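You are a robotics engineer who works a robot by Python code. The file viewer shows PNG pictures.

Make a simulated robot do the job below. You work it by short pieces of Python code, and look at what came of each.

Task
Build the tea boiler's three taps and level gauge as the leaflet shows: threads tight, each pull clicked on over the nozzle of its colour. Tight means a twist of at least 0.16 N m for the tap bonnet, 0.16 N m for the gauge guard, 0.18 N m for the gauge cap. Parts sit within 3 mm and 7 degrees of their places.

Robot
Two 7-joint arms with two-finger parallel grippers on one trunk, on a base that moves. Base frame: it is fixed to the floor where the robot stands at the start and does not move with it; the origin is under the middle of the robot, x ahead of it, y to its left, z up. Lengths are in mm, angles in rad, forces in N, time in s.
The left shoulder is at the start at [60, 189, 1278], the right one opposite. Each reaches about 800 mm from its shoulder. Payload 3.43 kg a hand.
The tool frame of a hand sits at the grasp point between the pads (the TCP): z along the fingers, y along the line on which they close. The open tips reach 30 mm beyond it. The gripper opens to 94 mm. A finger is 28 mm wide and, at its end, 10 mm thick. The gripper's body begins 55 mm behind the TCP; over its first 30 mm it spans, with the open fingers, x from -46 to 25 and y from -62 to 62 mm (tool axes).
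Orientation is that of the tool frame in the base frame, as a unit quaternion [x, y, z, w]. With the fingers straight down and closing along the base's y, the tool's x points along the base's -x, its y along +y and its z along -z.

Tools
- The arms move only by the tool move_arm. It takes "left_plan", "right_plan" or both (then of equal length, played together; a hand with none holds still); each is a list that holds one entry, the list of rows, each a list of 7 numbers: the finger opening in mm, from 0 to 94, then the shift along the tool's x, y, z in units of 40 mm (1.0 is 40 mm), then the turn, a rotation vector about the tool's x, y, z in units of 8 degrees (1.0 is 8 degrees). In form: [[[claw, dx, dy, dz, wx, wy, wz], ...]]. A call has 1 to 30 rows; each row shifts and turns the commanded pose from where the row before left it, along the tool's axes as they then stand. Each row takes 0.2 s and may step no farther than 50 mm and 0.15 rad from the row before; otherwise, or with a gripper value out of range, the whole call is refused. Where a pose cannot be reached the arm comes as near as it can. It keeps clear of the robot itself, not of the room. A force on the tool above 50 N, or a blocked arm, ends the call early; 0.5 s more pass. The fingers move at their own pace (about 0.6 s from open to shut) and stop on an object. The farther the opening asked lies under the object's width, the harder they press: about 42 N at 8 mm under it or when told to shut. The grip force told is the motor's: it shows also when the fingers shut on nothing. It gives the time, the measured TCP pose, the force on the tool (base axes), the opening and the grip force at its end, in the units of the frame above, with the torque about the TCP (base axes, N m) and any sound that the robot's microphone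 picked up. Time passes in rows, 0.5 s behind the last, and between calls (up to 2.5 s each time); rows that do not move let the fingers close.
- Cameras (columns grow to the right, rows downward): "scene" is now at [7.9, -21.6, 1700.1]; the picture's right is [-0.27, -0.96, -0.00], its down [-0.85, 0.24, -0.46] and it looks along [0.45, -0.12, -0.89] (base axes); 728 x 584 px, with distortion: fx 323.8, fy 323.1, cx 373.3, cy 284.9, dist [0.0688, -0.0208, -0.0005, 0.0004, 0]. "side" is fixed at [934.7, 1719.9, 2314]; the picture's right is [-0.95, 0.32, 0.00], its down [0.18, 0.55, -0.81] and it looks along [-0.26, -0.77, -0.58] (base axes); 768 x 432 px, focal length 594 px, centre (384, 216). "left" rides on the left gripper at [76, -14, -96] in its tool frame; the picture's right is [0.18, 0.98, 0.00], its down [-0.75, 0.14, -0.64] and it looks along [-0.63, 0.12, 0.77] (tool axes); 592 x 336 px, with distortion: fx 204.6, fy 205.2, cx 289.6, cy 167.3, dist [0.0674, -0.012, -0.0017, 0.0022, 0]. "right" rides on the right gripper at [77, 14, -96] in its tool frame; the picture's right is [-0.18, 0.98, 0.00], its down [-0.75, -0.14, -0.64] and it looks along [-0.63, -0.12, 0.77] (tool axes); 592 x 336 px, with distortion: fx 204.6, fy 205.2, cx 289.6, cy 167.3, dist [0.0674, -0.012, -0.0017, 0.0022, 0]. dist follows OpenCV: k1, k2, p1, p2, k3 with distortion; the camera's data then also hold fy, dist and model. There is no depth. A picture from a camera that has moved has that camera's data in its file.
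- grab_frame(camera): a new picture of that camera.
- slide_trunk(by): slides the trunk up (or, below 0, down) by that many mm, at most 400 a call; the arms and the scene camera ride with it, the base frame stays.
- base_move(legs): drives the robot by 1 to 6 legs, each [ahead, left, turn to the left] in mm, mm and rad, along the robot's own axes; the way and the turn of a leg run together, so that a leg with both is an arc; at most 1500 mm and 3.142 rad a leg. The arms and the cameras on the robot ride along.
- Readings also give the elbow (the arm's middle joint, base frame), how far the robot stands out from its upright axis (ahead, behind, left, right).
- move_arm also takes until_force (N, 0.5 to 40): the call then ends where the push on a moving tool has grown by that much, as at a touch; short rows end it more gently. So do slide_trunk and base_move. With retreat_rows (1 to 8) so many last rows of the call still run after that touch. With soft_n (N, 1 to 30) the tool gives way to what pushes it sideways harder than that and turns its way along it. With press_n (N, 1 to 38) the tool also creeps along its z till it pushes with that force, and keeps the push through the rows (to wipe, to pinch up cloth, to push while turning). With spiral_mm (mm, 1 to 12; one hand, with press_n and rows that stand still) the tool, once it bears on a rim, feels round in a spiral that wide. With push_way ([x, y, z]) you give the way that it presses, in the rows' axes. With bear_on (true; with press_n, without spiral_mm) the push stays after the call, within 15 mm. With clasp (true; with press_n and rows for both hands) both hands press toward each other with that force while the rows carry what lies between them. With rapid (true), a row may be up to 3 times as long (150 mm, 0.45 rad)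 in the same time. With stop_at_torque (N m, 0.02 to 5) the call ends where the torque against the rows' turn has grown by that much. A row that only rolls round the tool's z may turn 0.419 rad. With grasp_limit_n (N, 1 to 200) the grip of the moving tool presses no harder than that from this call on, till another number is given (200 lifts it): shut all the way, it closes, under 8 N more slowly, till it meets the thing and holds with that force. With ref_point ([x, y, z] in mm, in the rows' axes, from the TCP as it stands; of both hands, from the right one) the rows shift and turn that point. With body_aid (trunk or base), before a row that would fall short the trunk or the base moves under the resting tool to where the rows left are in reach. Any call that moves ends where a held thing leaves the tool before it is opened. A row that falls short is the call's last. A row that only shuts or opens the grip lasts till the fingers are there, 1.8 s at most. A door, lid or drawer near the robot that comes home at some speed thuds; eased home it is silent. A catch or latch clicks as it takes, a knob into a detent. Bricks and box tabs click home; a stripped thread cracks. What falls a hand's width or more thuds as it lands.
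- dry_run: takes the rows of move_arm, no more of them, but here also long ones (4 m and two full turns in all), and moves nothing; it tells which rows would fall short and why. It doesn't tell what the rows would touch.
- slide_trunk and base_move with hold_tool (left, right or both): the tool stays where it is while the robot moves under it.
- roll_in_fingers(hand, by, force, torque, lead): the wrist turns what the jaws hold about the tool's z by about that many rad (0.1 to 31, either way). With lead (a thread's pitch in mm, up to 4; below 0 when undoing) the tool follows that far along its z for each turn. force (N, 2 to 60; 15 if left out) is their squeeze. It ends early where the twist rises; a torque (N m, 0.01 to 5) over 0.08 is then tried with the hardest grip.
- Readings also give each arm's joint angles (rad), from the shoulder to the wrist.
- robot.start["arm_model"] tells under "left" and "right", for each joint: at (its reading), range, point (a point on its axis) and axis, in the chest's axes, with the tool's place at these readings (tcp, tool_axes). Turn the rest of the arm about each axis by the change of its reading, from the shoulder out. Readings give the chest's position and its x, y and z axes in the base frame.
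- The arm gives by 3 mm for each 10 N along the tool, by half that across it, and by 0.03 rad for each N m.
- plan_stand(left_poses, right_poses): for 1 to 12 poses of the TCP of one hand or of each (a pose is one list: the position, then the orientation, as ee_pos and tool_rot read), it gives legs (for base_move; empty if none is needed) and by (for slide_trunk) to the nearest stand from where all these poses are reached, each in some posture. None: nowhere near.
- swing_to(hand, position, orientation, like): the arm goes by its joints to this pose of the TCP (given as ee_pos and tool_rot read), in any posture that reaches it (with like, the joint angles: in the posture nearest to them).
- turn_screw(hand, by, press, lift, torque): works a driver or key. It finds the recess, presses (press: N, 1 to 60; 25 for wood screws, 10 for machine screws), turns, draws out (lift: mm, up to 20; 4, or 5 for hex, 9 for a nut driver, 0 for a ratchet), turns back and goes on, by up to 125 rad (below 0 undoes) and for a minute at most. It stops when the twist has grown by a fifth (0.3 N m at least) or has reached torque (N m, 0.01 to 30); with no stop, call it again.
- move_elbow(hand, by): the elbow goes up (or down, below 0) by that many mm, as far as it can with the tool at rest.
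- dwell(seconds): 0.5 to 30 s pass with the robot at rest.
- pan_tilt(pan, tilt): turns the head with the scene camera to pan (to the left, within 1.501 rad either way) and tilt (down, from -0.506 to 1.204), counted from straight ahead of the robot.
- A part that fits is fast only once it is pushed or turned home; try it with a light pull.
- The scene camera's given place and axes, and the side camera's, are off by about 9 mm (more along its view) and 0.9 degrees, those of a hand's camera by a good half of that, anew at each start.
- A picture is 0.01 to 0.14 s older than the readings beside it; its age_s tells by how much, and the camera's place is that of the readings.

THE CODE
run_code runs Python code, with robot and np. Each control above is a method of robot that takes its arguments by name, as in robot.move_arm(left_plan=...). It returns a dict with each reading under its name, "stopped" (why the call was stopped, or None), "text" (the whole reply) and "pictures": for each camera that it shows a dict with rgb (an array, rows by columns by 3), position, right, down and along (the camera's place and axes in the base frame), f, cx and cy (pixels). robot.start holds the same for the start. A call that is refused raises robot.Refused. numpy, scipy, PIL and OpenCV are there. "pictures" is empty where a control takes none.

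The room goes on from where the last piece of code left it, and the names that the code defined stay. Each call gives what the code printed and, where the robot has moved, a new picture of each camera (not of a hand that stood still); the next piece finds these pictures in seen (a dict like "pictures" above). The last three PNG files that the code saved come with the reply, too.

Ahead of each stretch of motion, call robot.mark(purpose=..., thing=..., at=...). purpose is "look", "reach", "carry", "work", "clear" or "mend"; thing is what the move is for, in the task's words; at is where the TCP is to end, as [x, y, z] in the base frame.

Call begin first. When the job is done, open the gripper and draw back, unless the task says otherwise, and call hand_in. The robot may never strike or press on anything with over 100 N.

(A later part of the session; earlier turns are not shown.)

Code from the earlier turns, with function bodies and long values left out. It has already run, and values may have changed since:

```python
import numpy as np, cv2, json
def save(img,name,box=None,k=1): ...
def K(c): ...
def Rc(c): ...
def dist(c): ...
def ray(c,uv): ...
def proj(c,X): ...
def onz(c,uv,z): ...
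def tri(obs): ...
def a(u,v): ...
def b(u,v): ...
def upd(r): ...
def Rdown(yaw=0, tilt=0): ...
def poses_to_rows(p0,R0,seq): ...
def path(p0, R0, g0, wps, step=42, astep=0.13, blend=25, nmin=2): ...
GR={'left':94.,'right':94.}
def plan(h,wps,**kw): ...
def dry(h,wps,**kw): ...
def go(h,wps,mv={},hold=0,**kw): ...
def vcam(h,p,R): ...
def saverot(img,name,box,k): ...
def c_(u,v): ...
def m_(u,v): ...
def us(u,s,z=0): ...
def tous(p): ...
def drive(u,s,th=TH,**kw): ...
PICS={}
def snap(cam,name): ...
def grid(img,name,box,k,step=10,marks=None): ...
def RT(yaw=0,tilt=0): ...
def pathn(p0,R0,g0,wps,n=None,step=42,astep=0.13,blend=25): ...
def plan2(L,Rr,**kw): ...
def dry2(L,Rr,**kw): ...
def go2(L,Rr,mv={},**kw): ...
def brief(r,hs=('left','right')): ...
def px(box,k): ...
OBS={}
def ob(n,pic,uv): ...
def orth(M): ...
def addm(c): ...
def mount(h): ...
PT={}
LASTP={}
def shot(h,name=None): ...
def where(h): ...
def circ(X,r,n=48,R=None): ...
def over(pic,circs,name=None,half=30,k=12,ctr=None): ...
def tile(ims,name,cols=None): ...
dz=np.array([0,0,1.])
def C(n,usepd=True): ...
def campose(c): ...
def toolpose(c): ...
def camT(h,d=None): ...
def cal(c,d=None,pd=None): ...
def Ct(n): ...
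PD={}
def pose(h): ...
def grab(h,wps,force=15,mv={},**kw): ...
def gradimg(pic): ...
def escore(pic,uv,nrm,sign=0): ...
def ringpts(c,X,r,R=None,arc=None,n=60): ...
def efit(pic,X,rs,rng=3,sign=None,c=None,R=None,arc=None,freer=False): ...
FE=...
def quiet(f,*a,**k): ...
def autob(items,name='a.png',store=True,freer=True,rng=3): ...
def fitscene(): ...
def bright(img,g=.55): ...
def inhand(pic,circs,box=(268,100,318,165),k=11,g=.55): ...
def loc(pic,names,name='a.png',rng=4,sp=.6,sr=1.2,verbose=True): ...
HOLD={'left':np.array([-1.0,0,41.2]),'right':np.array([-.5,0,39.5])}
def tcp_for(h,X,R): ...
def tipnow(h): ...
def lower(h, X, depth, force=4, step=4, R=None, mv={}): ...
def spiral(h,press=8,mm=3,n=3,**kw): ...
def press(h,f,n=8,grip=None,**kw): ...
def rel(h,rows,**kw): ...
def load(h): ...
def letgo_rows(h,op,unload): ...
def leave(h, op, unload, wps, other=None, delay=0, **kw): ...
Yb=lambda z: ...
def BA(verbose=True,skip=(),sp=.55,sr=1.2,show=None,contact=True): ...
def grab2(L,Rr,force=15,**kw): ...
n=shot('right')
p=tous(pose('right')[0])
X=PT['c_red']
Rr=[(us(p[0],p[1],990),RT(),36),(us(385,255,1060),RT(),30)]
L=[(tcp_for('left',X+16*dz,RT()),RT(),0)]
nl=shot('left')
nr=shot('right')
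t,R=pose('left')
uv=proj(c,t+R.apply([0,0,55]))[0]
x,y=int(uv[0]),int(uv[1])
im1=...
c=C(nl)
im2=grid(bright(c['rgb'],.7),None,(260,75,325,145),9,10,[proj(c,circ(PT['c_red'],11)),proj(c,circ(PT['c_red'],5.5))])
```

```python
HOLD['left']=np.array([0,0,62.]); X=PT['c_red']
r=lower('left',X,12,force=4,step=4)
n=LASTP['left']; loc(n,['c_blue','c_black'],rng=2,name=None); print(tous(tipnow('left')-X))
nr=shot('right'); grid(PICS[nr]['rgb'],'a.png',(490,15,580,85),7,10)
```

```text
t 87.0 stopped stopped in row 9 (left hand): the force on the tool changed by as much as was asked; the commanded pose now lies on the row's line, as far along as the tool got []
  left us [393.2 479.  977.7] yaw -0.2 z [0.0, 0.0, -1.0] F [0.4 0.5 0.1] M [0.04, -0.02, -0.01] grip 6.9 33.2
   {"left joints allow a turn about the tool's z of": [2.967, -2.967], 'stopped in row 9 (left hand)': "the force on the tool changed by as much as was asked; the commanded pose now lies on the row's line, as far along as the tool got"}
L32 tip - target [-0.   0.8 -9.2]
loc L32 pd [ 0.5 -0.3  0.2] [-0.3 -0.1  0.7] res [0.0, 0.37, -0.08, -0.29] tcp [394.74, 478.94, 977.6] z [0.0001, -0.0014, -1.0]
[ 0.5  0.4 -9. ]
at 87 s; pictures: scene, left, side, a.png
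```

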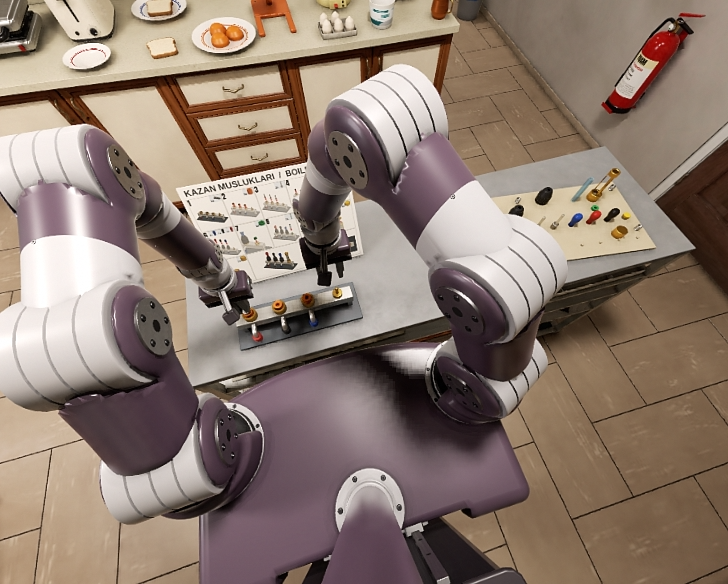

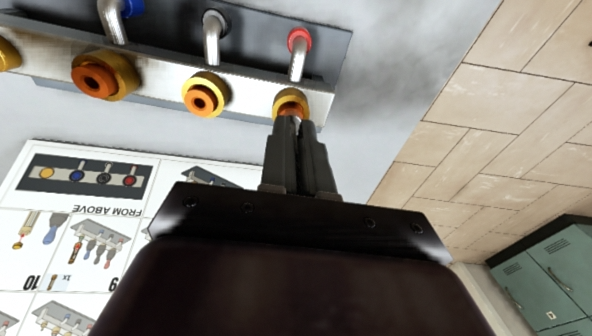

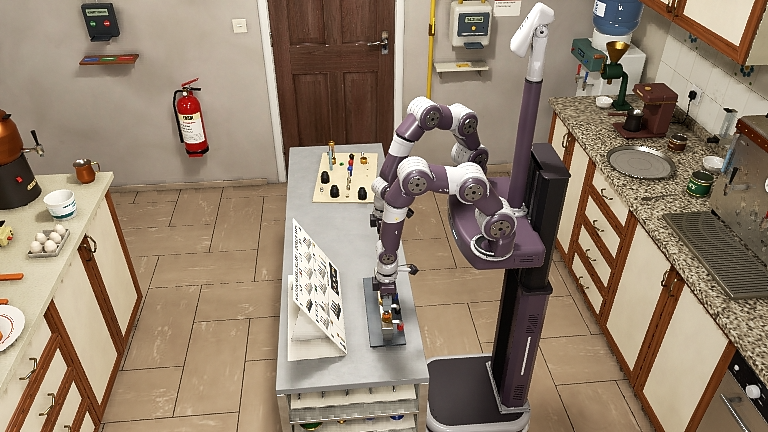

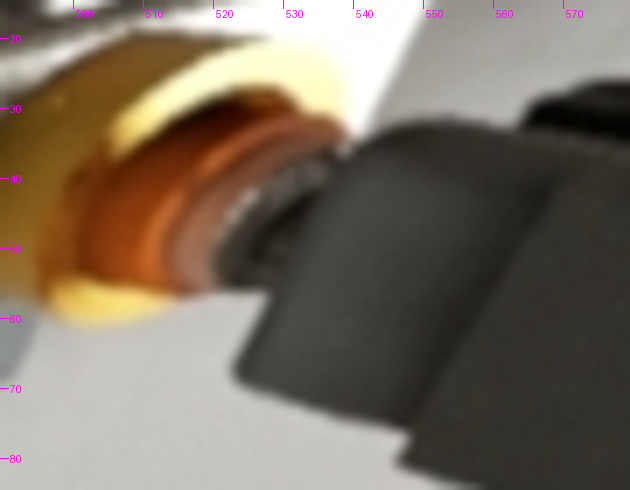

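```python
robot.mark(purpose='work',thing='stem into the red tap\'s seat cup',at=tcp_for('left',X-10*dz,RT()).round().tolist())
r=press('left',22,8,grip=42)
n=shot('left'); loc(n,['c_blue','c_black'],rng=2,name=None); print(tous(tipnow('left')-X))
nr=shot('right'); tile([grid(PICS[nr]['rgb'],None,(490,15,580,85),7,10),grid(bright(PICS[n]['rgb'],.7),None,(260,80,325,150),7,10)],'a.png')
```

```text
t 88.8 stopped None []
  left us [395.8 478.6 976.6] yaw 0.1 z [0.004, 0.002, -1.0] F [-1.9  1.7 21.2] M [0.05, 0.06, -0.01] grip 6.9 33.7
   {'left_mean force': [-1.03, 0.97, 18.89], 'right_mean force': [0.06, 0.13, -0.16], "left joints allow a turn about the tool's z of": [2.967, -2.967]}
[]
loc L33 pd [-0.1 -0.2 -0.1] [-0.2  0.   0.5] res [-0.02, 0.33, -0.02, -0.43] tcp [395.38, 478.37, 976.83] z [0.0033, 0.0016, -1.0]
[ 1.3  0.1 -9.8]
at 89 s; pictures: scene, side, a.png
```

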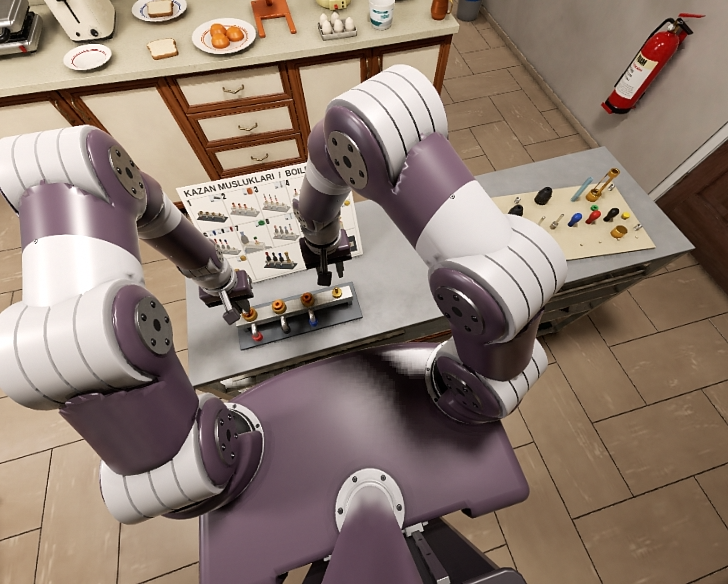

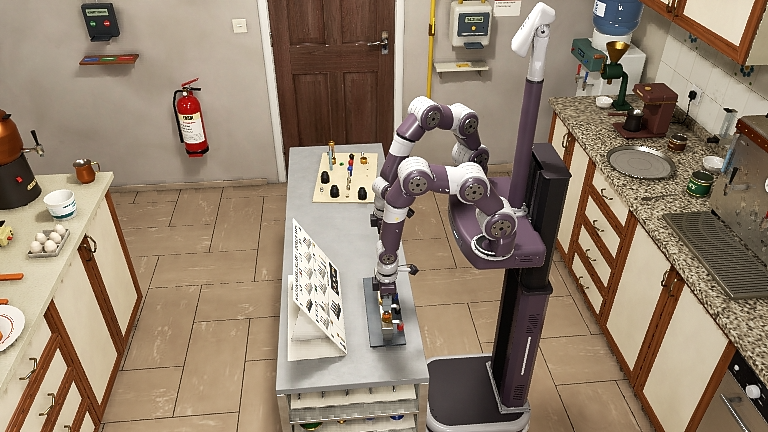

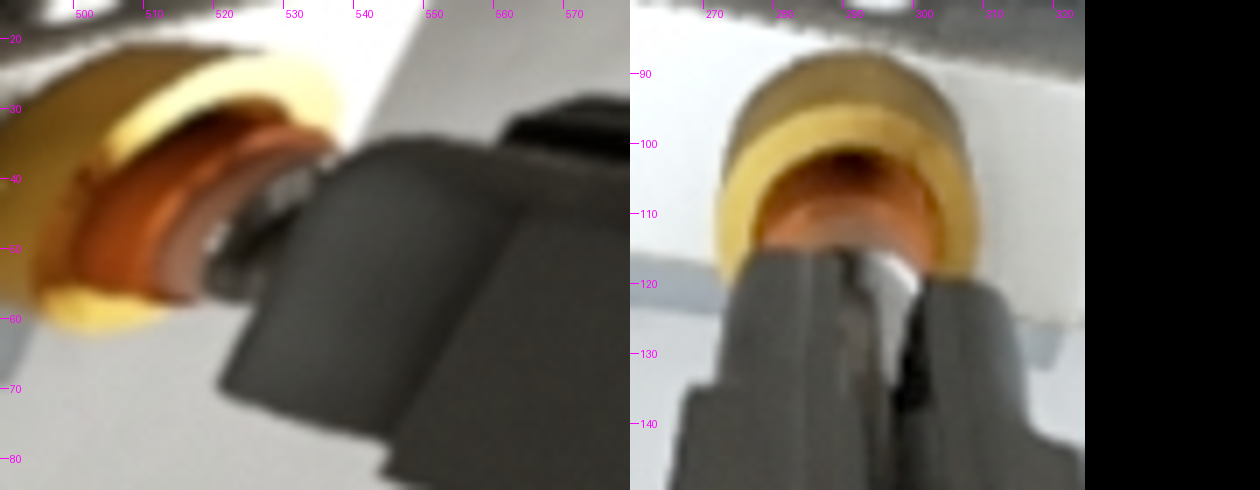

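```python
n0=LASTP['right']
r=rel('left',[[0,0,0,-5/40,0,0,0],[0,0,0,-2.5/40,0,0,0],[0,0,0,-1.5/40,0,0,0]]+[[0,0,0,0,0,0,0]]*3)
n=shot('left'); loc(n,['c_blue','c_black'],rng=2,name=None); print(tous(tipnow('left')-X))
nr=shot('right'); tile([grid(PICS[k]['rgb'],None,(490,15,560,70),9,10) for k in(n0,nr)],'a.png')
```

```text
t 90.1 stopped None []
  left us [396.4 478.5 978.2] yaw -0.2 z [0.0, -0.002, -1.0] F [-0.6 -0.  -0.5] M [-0.01, -0.0, -0.03] grip 6.9 33.2
   {'left_mean force': [-0.06, 0.0, -0.47], 'right_mean force': [-0.2, -0.26, -0.17], "left joints allow a turn about the tool's z of": [2.967, -2.967]}
loc L34 pd [-0.3  0.1 -0.3] [0.  0.1 0.2] res [-0.01, 0.2, 0.05, -0.33] tcp [395.35, 478.33, 978.16] z [-0.0003, -0.0013, -1.0]
[ 1.1 -0.2 -8.5]
at 90 s; pictures: scene, side, a.png
```

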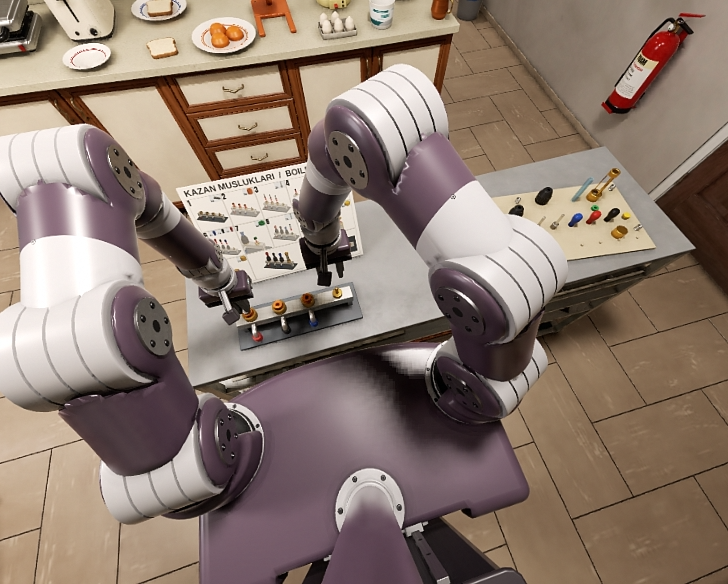

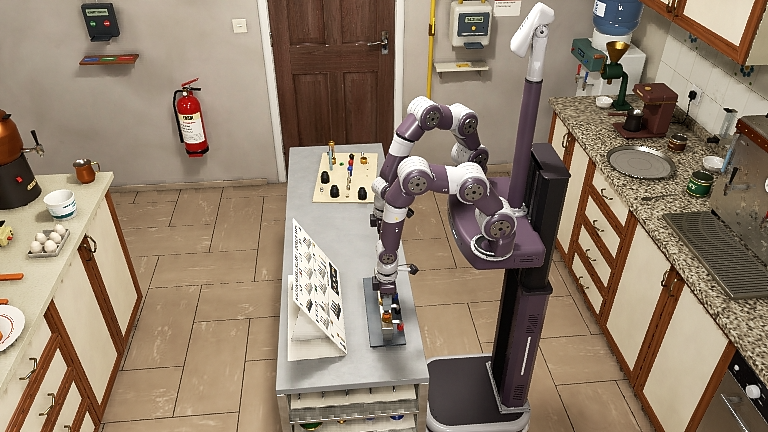

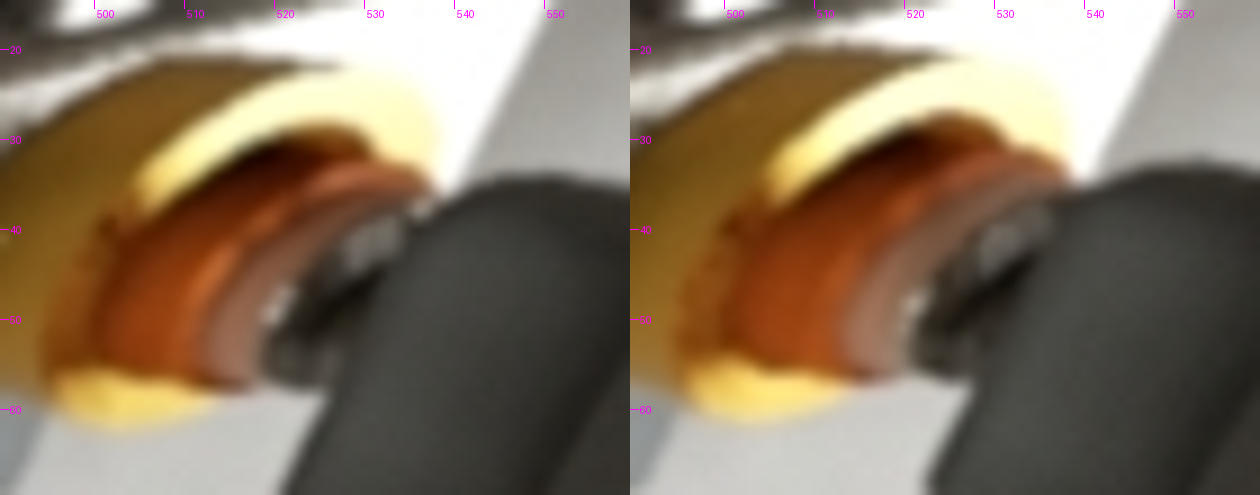

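```python
r=rel('left',[[0,0,0,-3.5/40,0,0,0]]+[[0,0,0,0,0,0,0]]*2)
n=shot('left'); loc(n,['c_blue','c_black'],rng=2,name=None); print(tous(tipnow('left')-X))
n1=nr; nr=shot('right'); tile([grid(PICS[k]['rgb'],None,(490,15,560,70),9,10) for k in(n1,nr)],'a.png')
```

```text
t 90.8 stopped None []
  left us [394.9 478.6 982.4] yaw -0.2 z [0.0, -0.002, -1.0] F [ 0.8  0.2 -0.8] M [0.02, 0.0, -0.03] grip 6.9 33.1
   {'left_mean force': [0.45, -0.15, 0.06], 'right_mean force': [-0.14, 0.4, -0.17], "left joints allow a turn about the tool's z of": [2.967, -2.967]}
loc L35 pd [-0.4 -0.  -0.2] [-0.   0.1  0.2] res [-0.01, 0.2, 0.02, -0.34] tcp [394.83, 478.36, 981.56] z [0.0002, -0.0019, -1.0]
[ 0.6 -0.2 -5.1]
at 91 s; pictures: scene, left, side, a.png
```

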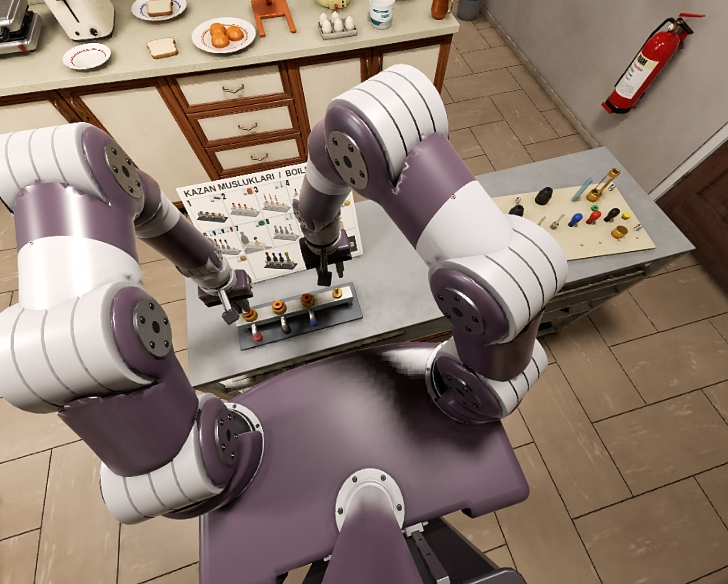

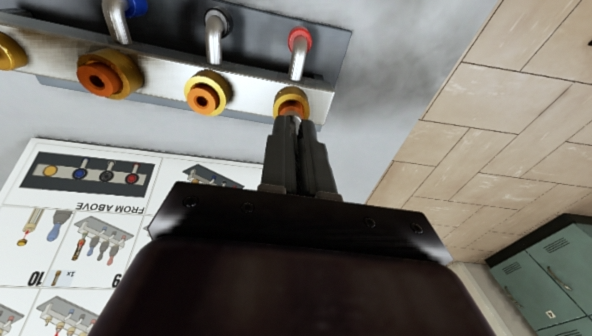

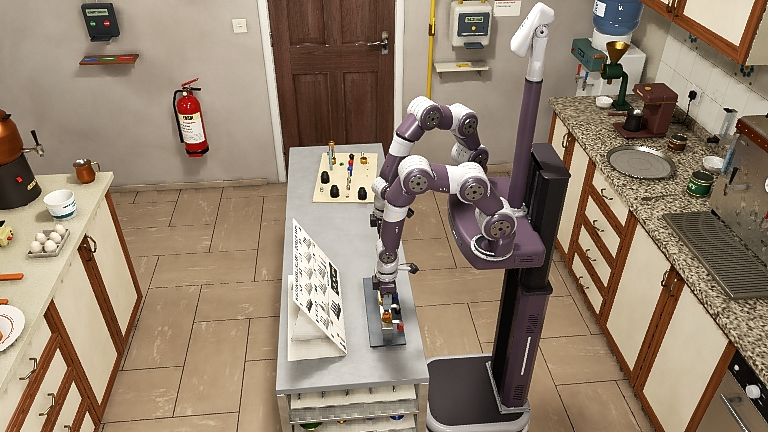

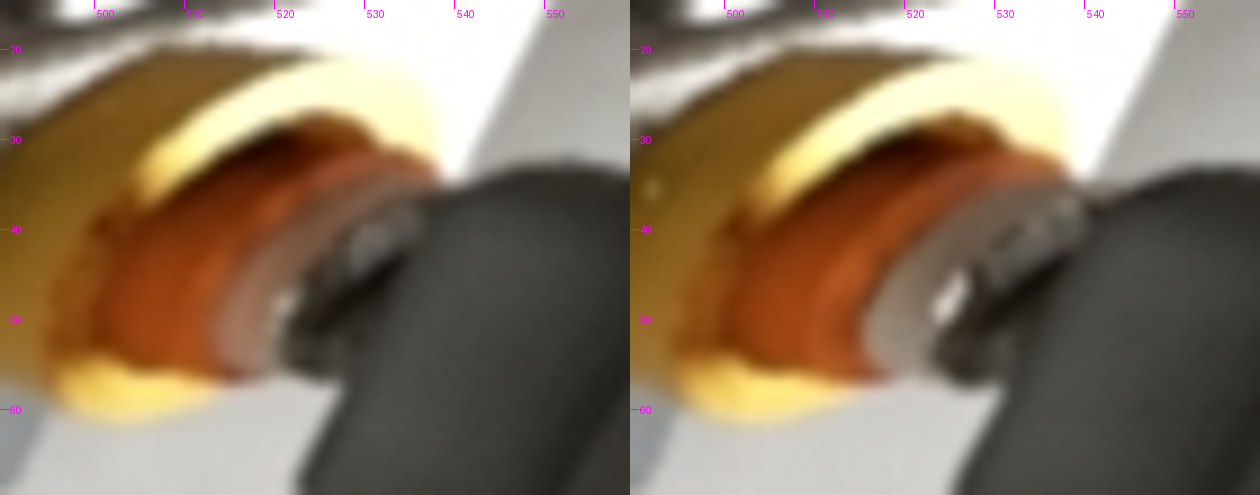

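```python
robot.mark(purpose='carry',thing='stem into the red tap',at=tcp_for('left',X-10*dz,RT()).round().tolist())
r=lower('left',X,12,force=4,step=3)
p=tous(pose('left')[0])
L=[(us(p[0],p[1],1030),RT(),26),(us(385,580,1065),RT(),26)]
robot.mark(purpose='clear',thing='stem in the red tap',at=L[-1][0].round().tolist())
r=leave('left',24,0,L,step=30,blend=15); nl=shot('left'); nr=shot('right'); print(nl,nr)
PT['t_red']=PT['c_red']+50.6*dz
tile([over(k,[(PT['t_red'],3.7),(PT['t_red']-45*dz,9),(PT['c_red'],11)],half=45,k=6) for k in(nl,nr)],'a.png')
```

```text
t 92.3 stopped stopped in row 4 (left hand): the force on the tool changed by as much as was asked; the commanded pose now lies on the row's line, as far along as the tool got []
  left us [394.  479.  977.6] yaw 0.5 z [-0.002, -0.004, -1.0] F [ 0.6 -0.7  0.3] M [0.01, -0.06, 0.04] grip 6.9 33.7
   {"left joints allow a turn about the tool's z of": [2.967, -2.967], 'stopped in row 4 (left hand)': "the force on the tool changed by as much as was asked; the commanded pose now lies on the row's line, as far along as the tool got"}
L36 tip - target [-0.1  0.8 -9.5]
t 94.5 stopped None []
  left us [ 383.7  579.6 1065.3] yaw -0.1 z [0.004, 0.002, -1.0] F [0.2 0.7 0.2] M [0.01, -0.02, 0.0] grip 26.0 0.1
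   {"left joints allow a turn about the tool's z of": [2.618, -3.316]}
L37 R32
at 94 s; pictures: scene, left, side, a.png
```

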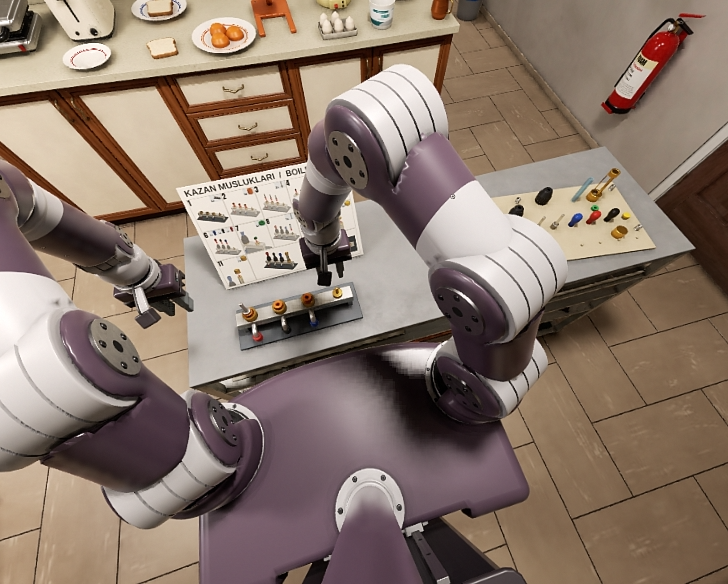

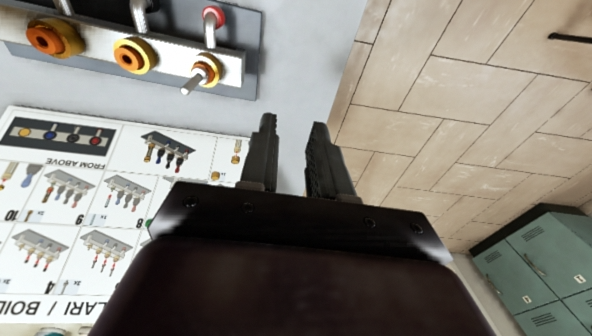

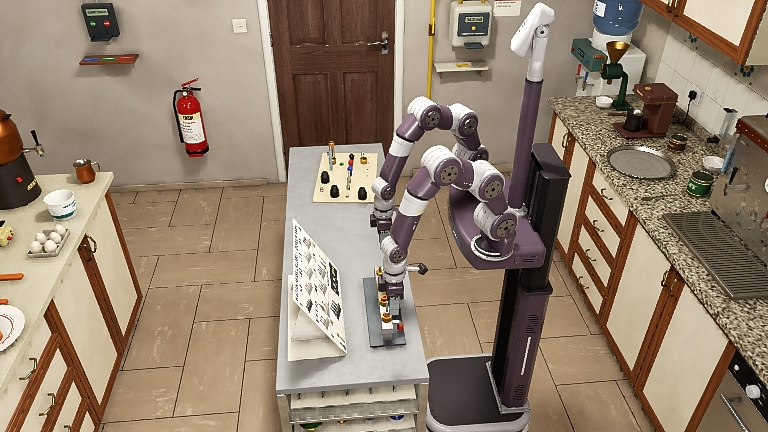

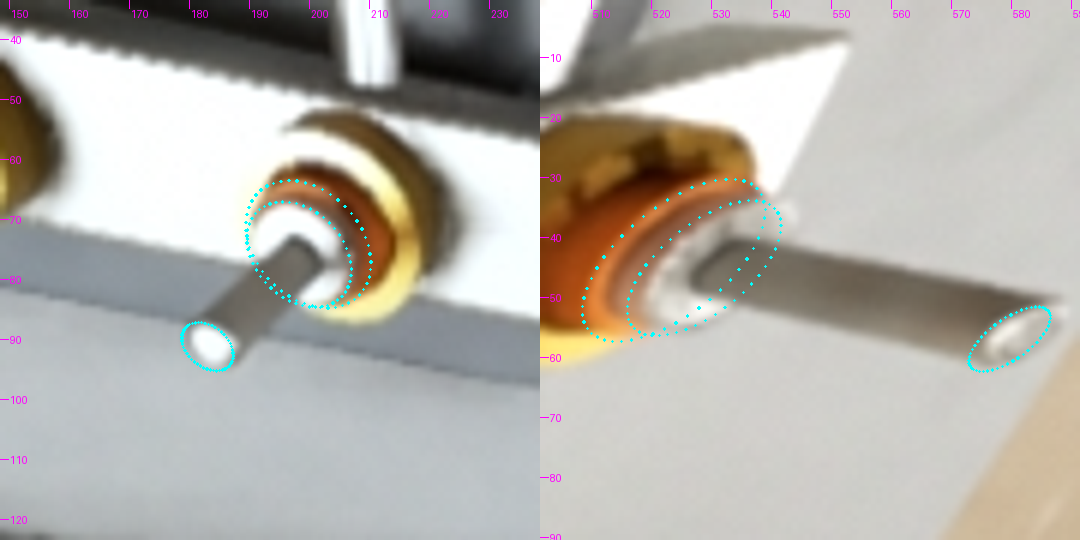

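```python
def visible(pic,n,margin=4):
    c=C(pic); r_=max(FE[n][0]); 
    if (PT[n]-c['position'])@c['along']<30: return False
    uv=proj(c,circ(PT[n],r_,12))
    if uv[:,0].min()<margin or uv[:,0].max()>592-margin or uv[:,1].min()<margin or uv[:,1].max()>330: return False
    d=(PT[n]-c['position']); 
    if d@c['along']/np.linalg.norm(d)<.55: return False
    ct=Ct(pic); g=PICS[pic]['grip']/2; m=np.zeros((336,592),np.uint8)
    boxes=[[(x,s*y,z) for x in(-14,14) for y in(g-1,g+11) for z in(31,0)] for s in(-1,1)]+[[(x,s*y,z) for x in(-14,14) for y in(g-1,g+19) for z in(6,-55)] for s in(-1,1)]+[[(x,y,z) for x in(-46,25) for y in(-62,62) for z in(-50,-60)]]
    for b_ in boxes: cv2.fillConvexPoly(m,cv2.convexHull(proj(ct,b_).astype(np.int32)),1)
    m[215:,90:500]=1
    return not m[uv[:,1].astype(int),uv[:,0].astype(int)].any()
LIVE=['bon1','bon2','bon3','green','yellow','guard','c_black','c_blue']
PT['bon3']=tri([(C('R4'),OBS['bon3']['R4']),(C('L27'),(149.5,174))])[0]; autob([('R4','bon3'),('L27','bon3'),('L28','bon3'),('R19','bon3')],name=None)
def aloc(pic,extra=(),name='b.png',rng=3,**kw):
    ns=[n for n in LIVE if visible(pic,n)]+list(extra)
    if ns: loc(pic,ns,name=name,rng=rng,**kw)
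    else: print('no features')
def intool(pic,X): c=C(pic); return c['R'].inv().apply(X-c['t'])
BA(show=('bon1','bon2','bon3','stem1','stem2'))
robot.mark(purpose='reach',thing='second stem',at=us(481.5,-484,893).round().tolist())
r=drive(10,-430)
p=tous(PT['stem1'])
r=grab('right',[(us(p[0],p[1],960),RT(),26),(us(p[0],p[1],893),RT(),26)],force=25,step=30,blend=20); n=shot('right'); print(n)
aloc(n); print(intool(n,PT['stem1']))
```

```text
cost 65.4 L [ -4.    3.8 -11.8  -2.7  14.6  -1.7] R [-2.4  2.1 -5.6 -1.4 -2.3  6.4] w,dy,dz [13.4  1.2  0.3] cam in tool [  80.3  -18.7 -108.1] [  78.6   12.4 -102. ]
  stem1 [ 481.3 -484.   890.9] [0.5 0.3 0.8] 6
  bon1 [ 427.9 -349.9  879.7] [0.5 0.4 0.8] 7
  bon2 [ 550.1 -379.   881. ] [0.6 0.4 0.8] 9
  stem2 [ 487.3 -424.5  891.8] [0.6 0.5 0.9] 5
  bon3 [ 592.6 -502.6  881.2] [0.6 0.4 0.9] 5
rms 0.46 []
t 98.5 stopped None []
  left us [ 389.2 -127.4 1066.2] yaw 0.4 z [0.002, 0.004, -1.0] F [ 0.4 -0.3  0.2] M [-0.02, -0.02, 0.0] grip 26.0 0.0
  right us [ 394.9 -451.4 1061.2] yaw 0.7 z [0.0, 0.0, -1.0] F [-0.  -0.7 -0.2] M [-0.05, 0.03, -0.02] grip 30.1 0.0
base [  14.  -431.3    0. ] -12.204001036286535
t 101.5 stopped None []
  right us [ 481.6 -485.2  891.5] yaw 0.1 z [0.004, 0.002, -1.0] F [-0.5  0.3 -0.7] M [0.1, 0.01, 0.02] grip 7.2 27.5
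   {'left_mean force': [0.06, -0.02, -0.28], 'right_mean force': [0.56, 0.27, 0.08], "right joints allow a turn about the tool's z of": [2.618, -3.316]}
R33
R33 green shift [1.04, -0.01] r [10.25, 3.77]
loc R33 pd [-0.3 -0.5  0.3] [-0.3  0.  -0.3] res [-0.12, 0.0] tcp [481.43, -485.19, 892.13] z [0.0028, 0.0025, -1.0]
[0.1 1.2 1.2]
at 102 s; pictures: scene, right, left, side, b.png
```

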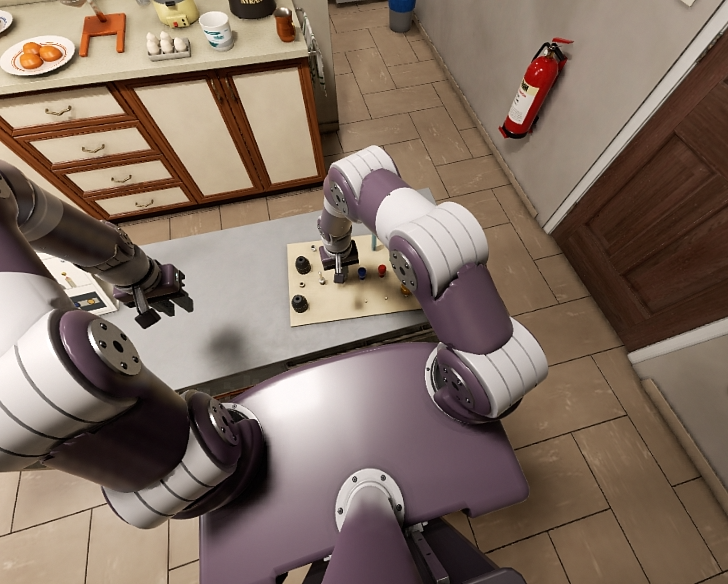

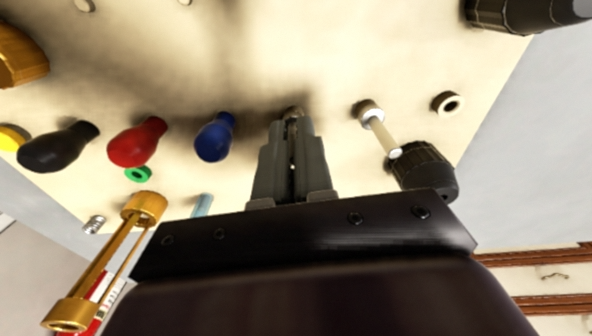

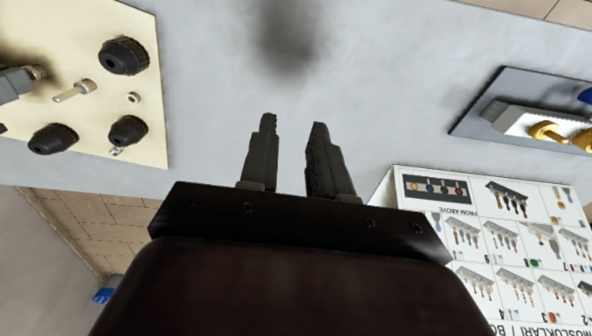

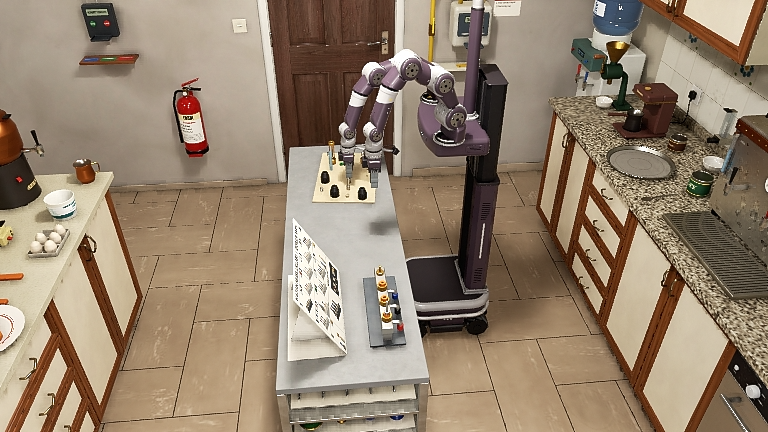

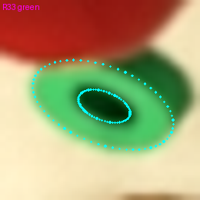

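```python
def swap(h,wps,owps,force=25,delay=2,**kw):
    # h travels off with its part while the other hand comes in and grips
    o='left' if h=='right' else 'right'
    p,R=pose(h); rows=poses_to_rows(p,R,path(p,R,GR[h],wps,**kw))
    p,R=pose(o); ro=[[GR[o],0,0,0,0,0,0]]*delay+poses_to_rows(p,R,path(p,R,GR[o],owps,**kw)); ro+=[[ro[-1][0],0,0,0,0,0,0]]
    n=max(len(rows),len(ro)); rows+=[[rows[-1][0],0,0,0,0,0,0]]*(n+1-len(rows)); ro+=[[ro[-1][0],0,0,0,0,0,0]]*(n-len(ro))+[[0,0,0,0,0,0,0]]
    d=robot.dry_run(**{h+'_plan':[rows],o+'_plan':[ro]}); print(n,d['text'])
    if 'every row' not in d['text']: return None
    r=upd(robot.move_arm(**{h+'_plan':[rows],o+'_plan':[ro]},grasp_limit_n=force)); GR[h]=rows[-1][0]; GR[o]=0.; brief(r); return r
pr=tous(pose('right')[0]); p=tous(PT['stem2'])
Rr=[(us(pr[0],pr[1],985),RT(),0),(us(430,-570,1055),RT(),0),(us(385,-680,1065),RT(),0)]
L=[(us(440,-330,1010),RT(),26),(us(p[0],p[1],955),RT(),26),(us(p[0],p[1],893),RT(),26)]
robot.mark(purpose='reach',thing='third stem',at=L[-1][0].round().tolist())
r=swap('right',Rr,L,step=32,blend=20,delay=1); nl=shot('left'); nr=shot('right'); print(nl,nr)
aloc(nl); print(intool(nl,PT['stem2']))
pl=tous(pose('left')[0])
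robot.mark(purpose='carry',thing='third stem',at=us(385,-320,1065).round().tolist())
r=go('left',[(us(pl[0],pl[1],985),RT(),0),(us(385,-320,1065),RT(),0)],blend=20); nl=shot('left')
def stemc(x,z): return [([x,0,z+45],9),([x,0,z+50.6],9)]
tile([inhand(k,stemc(0,1.4),box=(272,100,312,135),k=12,g=.8) for k in('L29',nl,nr)],'a.png')
```

```text
16 every row is in reach
t 106.8 stopped None []
  left us [ 486.7 -424.7  893.7] yaw 0.1 z [-0.001, 0.006, -1.0] F [ 0.2 -0.5  0.4] M [-0.04, 0.03, -0.01] grip 7.2 29.6
  right us [ 385.5 -680.4 1065.1] yaw 0.1 z [-0.004, -0.0, -1.0] F [-0.3  0.8  0. ] M [-0.01, 0.01, 0.01] grip 7.1 26.9
   {'left_mean force': [0.0, -0.34, 0.04], 'right_mean force': [0.12, -0.11, -0.44], "left joints allow a turn about the tool's z of": [3.316, -2.443], "right joints allow a turn about the tool's z of": [3.142, -2.793]}
L38 R34
L38 bon1 shift [2.1, 0.65] r [4.6]
loc L38 pd [ 0.  -0.8 -0.6] [-0.2 -0.1  0.2] res [-0.09, -0.06] tcp [486.74, -425.38, 892.6] z [0.0001, 0.0056, -1.0]
[-0.6  0.9  0.8]
t 108.9 stopped None []
  left us [ 385.8 -314.5 1064.8] yaw -0.1 z [-0.001, -0.006, -1.0] F [ 0.1 -0.3 -0.6] M [0.03, -0.01, 0.03] grip 7.2 29.0
   {"left joints allow a turn about the tool's z of": [3.142, -2.793]}
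at 109 s; pictures: scene, right, left, side, b.png, a.png
```

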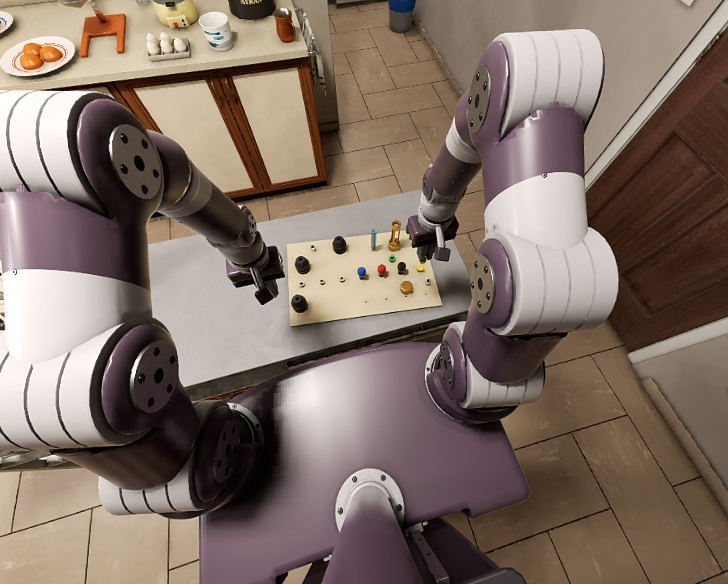

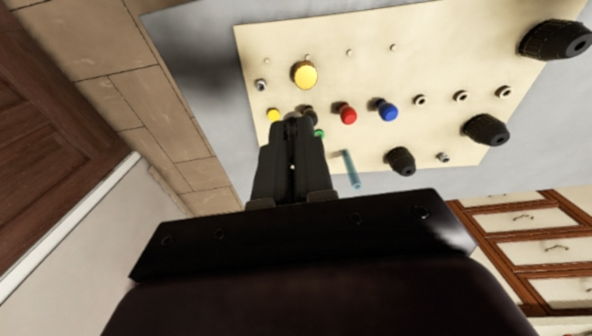

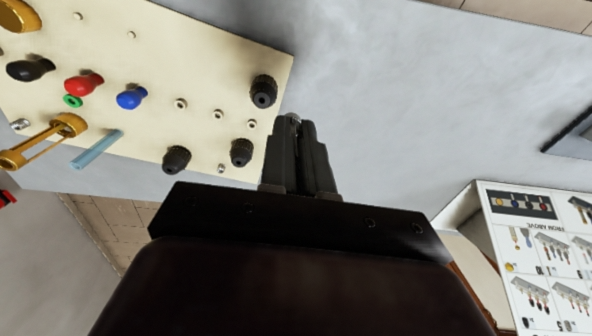

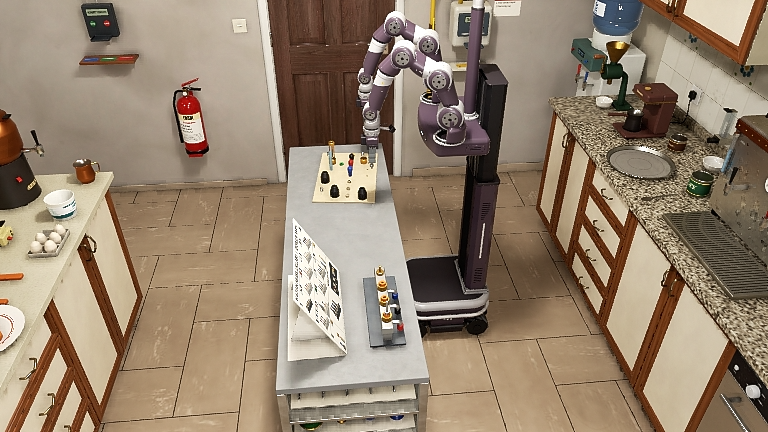

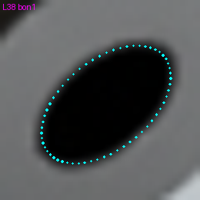

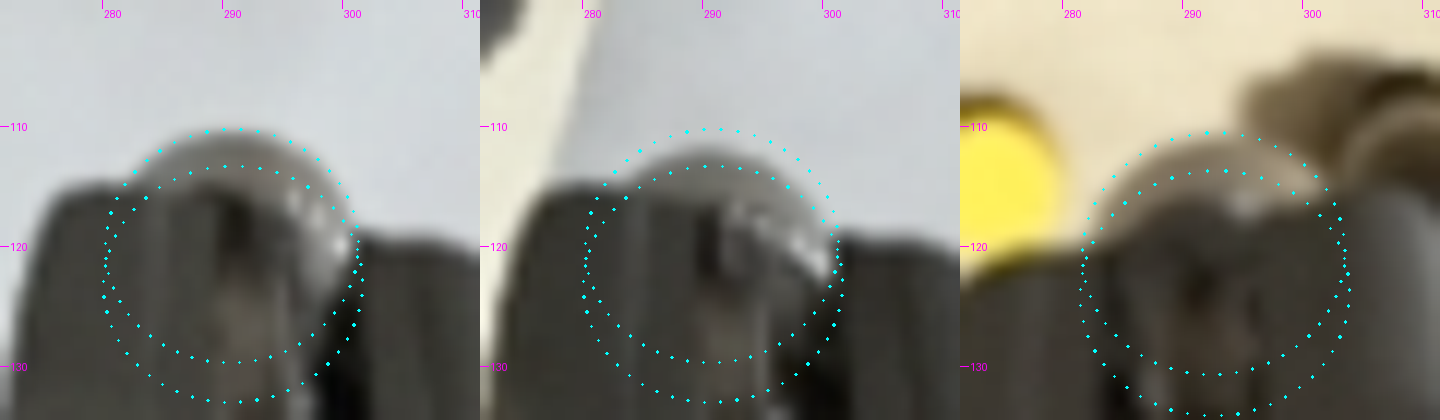

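```python
HOLD['left']=np.array([-.6,0,61.4]); HOLD['right']=np.array([-.3,0,61.8])
X=PT['c_black']
robot.mark(purpose='carry',thing='stem to the black tap',at=tcp_for('left',X-10*dz,RT()).round().tolist())
r=drive(5,290)
r=go('left',[(tcp_for('left',X+30*dz,RT()),RT(),0),(tcp_for('left',X+8*dz,RT()),RT(),0)],step=25,blend=10); n=shot('left'); print(n)
loc(n,['c_blue'],rng=2.5,name='b.png'); print('tip - target',tous(tipnow('left')-X))
c=C(n); grid(bright(c['rgb'],.8),'a.png',(265,80,320,130),8,10,[proj(c,circ(X,11)),proj(c,circ(PT['s_black'],16.9))])
```

```text
t 113.0 stopped None []
  left us [ 378.   403.1 1065.2] yaw -0.3 z [-0.004, -0.002, -1.0] F [-0.3 -0.6 -0.1] M [0.03, 0.03, -0.02] grip 7.2 29.7
  right us [ 376.9   40.7 1064.5] yaw -0.3 z [-0.004, -0.0, -1.0] F [ 0.4 -0.5 -0.7] M [0.04, 0.02, 0.02] grip 7.1 27.1
base [  7.9 292.5   0. ] -12.719663051904275
t 114.4 stopped None []
  left us [394.5 404.5 994. ] yaw 0.2 z [0.003, -0.006, -1.0] F [-0.6  0.3 -1.1] M [0.02, -0.02, 0.03] grip 7.2 29.4
   {"left joints allow a turn about the tool's z of": [3.142, -2.793]}
L40
L40 c_blue shift [-0.58, -0.27] r [10.94]
loc L40 pd [ 0.1  0.4 -0.1] [ 0.1 -0.   0. ] res [0.07, 0.03] tcp [394.62, 404.39, 993.51] z [0.0019, -0.0052, -1.0]
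tip - target [0.3 0.5 7.5]
at 114 s; pictures: scene, right, left, side, b.png, a.png
```

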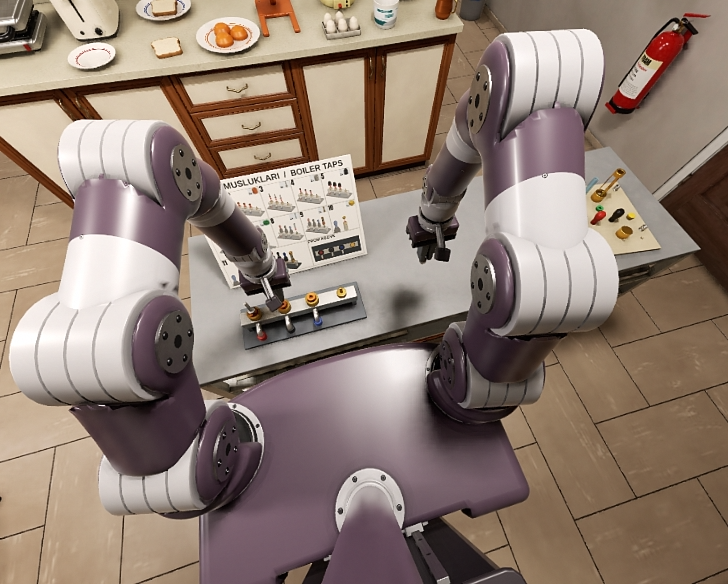

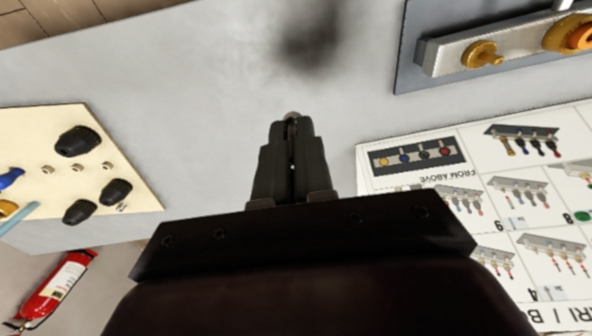

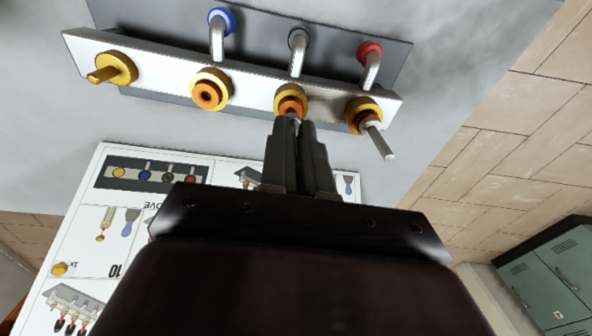

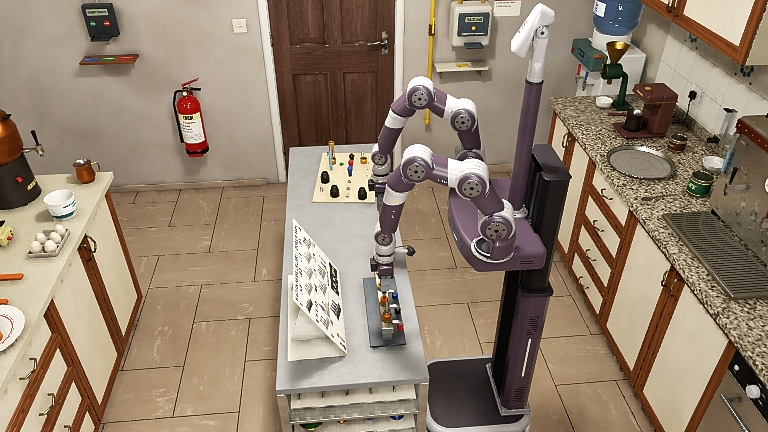

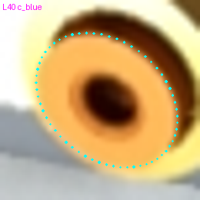

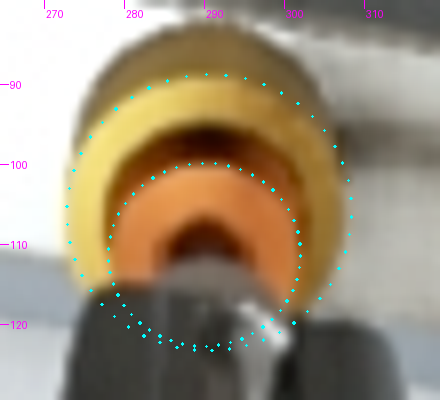

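```python
r=lower('left',X,13,force=8,step=4)
n=LASTP['left']; loc(n,['c_blue'],rng=2,name=None); e_=tous(tipnow('left')-X); print(e_)
if e_[2]<-8.3:
    p=tous(pose('left')[0]); X=PT['c_blue']
    L=[(us(p[0],p[1],1040),RT(),26),(us(390,470,1065),RT(),26),(us(385,580,1065),RT(),26)]
    Rr=[(us(392,260,1050),RT(),0),(tcp_for('right',X+35*dz,RT()),RT(),0),(tcp_for('right',X+8*dz,RT()),RT(),0)]
    robot.mark(purpose='carry',thing='stem to the blue tap',at=tcp_for('right',X-10*dz,RT()).round().tolist())
    r=leave('left',24,0,L,other=Rr,delay=1,step=32,blend=15); nl=shot('left'); nr=shot('right'); print(nl,nr)
    loc(nr,['c_blue'],rng=2.5,name='b.png'); print('tip - target',tous(tipnow('right')-X))
    c=C(nr); grid(bright(c['rgb'],.8),'a.png',(265,80,320,130),8,10,[proj(c,circ(X,11)),proj(c,circ(PT['s_blue'],16.9))])
```

```text
t 116.4 stopped stopped in row 7 (left hand): the force on the tool changed by as much as was asked; the commanded pose now lies on the row's line, as far along as the tool got []
  left us [393.7 402.9 976.3] yaw -0.3 z [0.002, 0.004, -1.0] F [ 0.1 -0.1 -0.8] M [0.0, 0.0, 0.02] grip 7.2 29.3
   {"left joints allow a turn about the tool's z of": [3.142, -2.618], 'stopped in row 7 (left hand)': "the force on the tool changed by as much as was asked; the commanded pose now lies on the row's line, as far along as the tool got"}
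L41 tip - target [-0.4 -0.9 -9.7]
loc L41 pd [0.9 0.4 0.2] [ 0.  -0.1  0.2] res [0.05, 0.15] tcp [394.82, 402.99, 976.54] z [0.0016, 0.0031, -1.0]
[ 0.5 -0.4 -9.4]
t 120.6 stopped None []
  left us [ 384.9  579.2 1064.5] yaw 0.3 z [-0.002, -0.002, -1.0] F [ 0.   0.3 -0.6] M [-0.02, 0.05, 0.01] grip 26.5 0.1
  right us [394.8 328.4 993.3] yaw -0.3 z [-0.004, -0.002, -1.0] F [ 0.1 -1.  -1.4] M [-0.02, -0.01, -0.01] grip 7.1 26.5
   {"left joints allow a turn about the tool's z of": [2.618, -3.316], "right joints allow a turn about the tool's z of": [2.269, -3.491]}
L42 R35
R35 c_blue shift [-1.78, -5.0] r [10.49]
loc R35 pd [4.3 0.7 0.6] [ 0.  -0.3 -0. ] res [0.06, 0.29] tcp [399.75, 328.98, 994.61] z [-0.0034, -0.0019, -1.0]
tip - target [ 3.9 -0.   8.4]
at 121 s; pictures: scene, right, left, side, b.png, a.png
```

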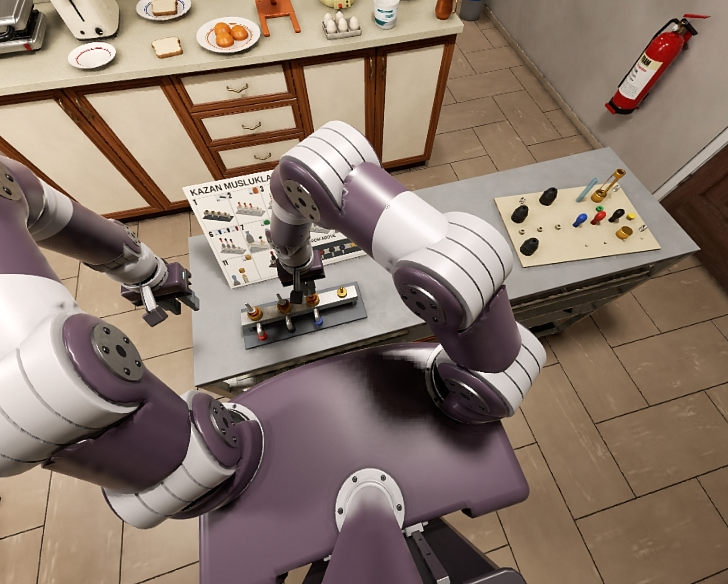

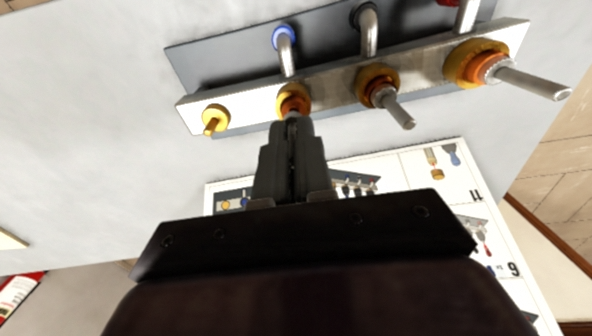

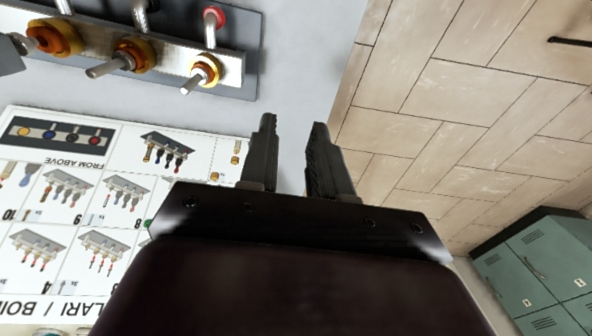

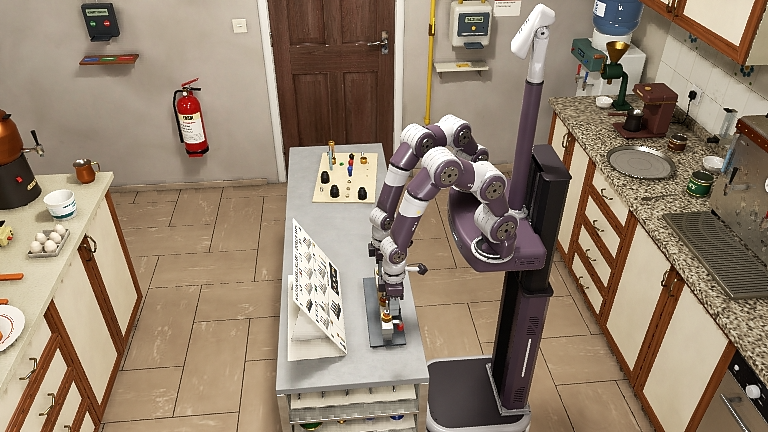

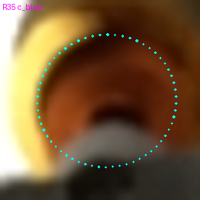

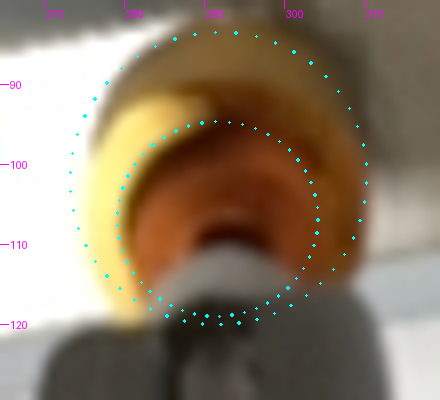

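```python
OBS['c_blue'].pop('R35'); PD.pop('R35')
d_=PT['s_blue']-PT['s_black']; d_[2]=0; G0=PT['s_blue']+d_/np.linalg.norm(d_)*81; G0[2]=908
ks=('R16','R17','R24','R26','L14','L25','L40','R35')
tile([over(k,[(G0,13.5),(G0+22*dz,3.7)],half=28,k=6) for k in ks],'a.png',4)
```

```text
at 121 s; pictures: a.png
```

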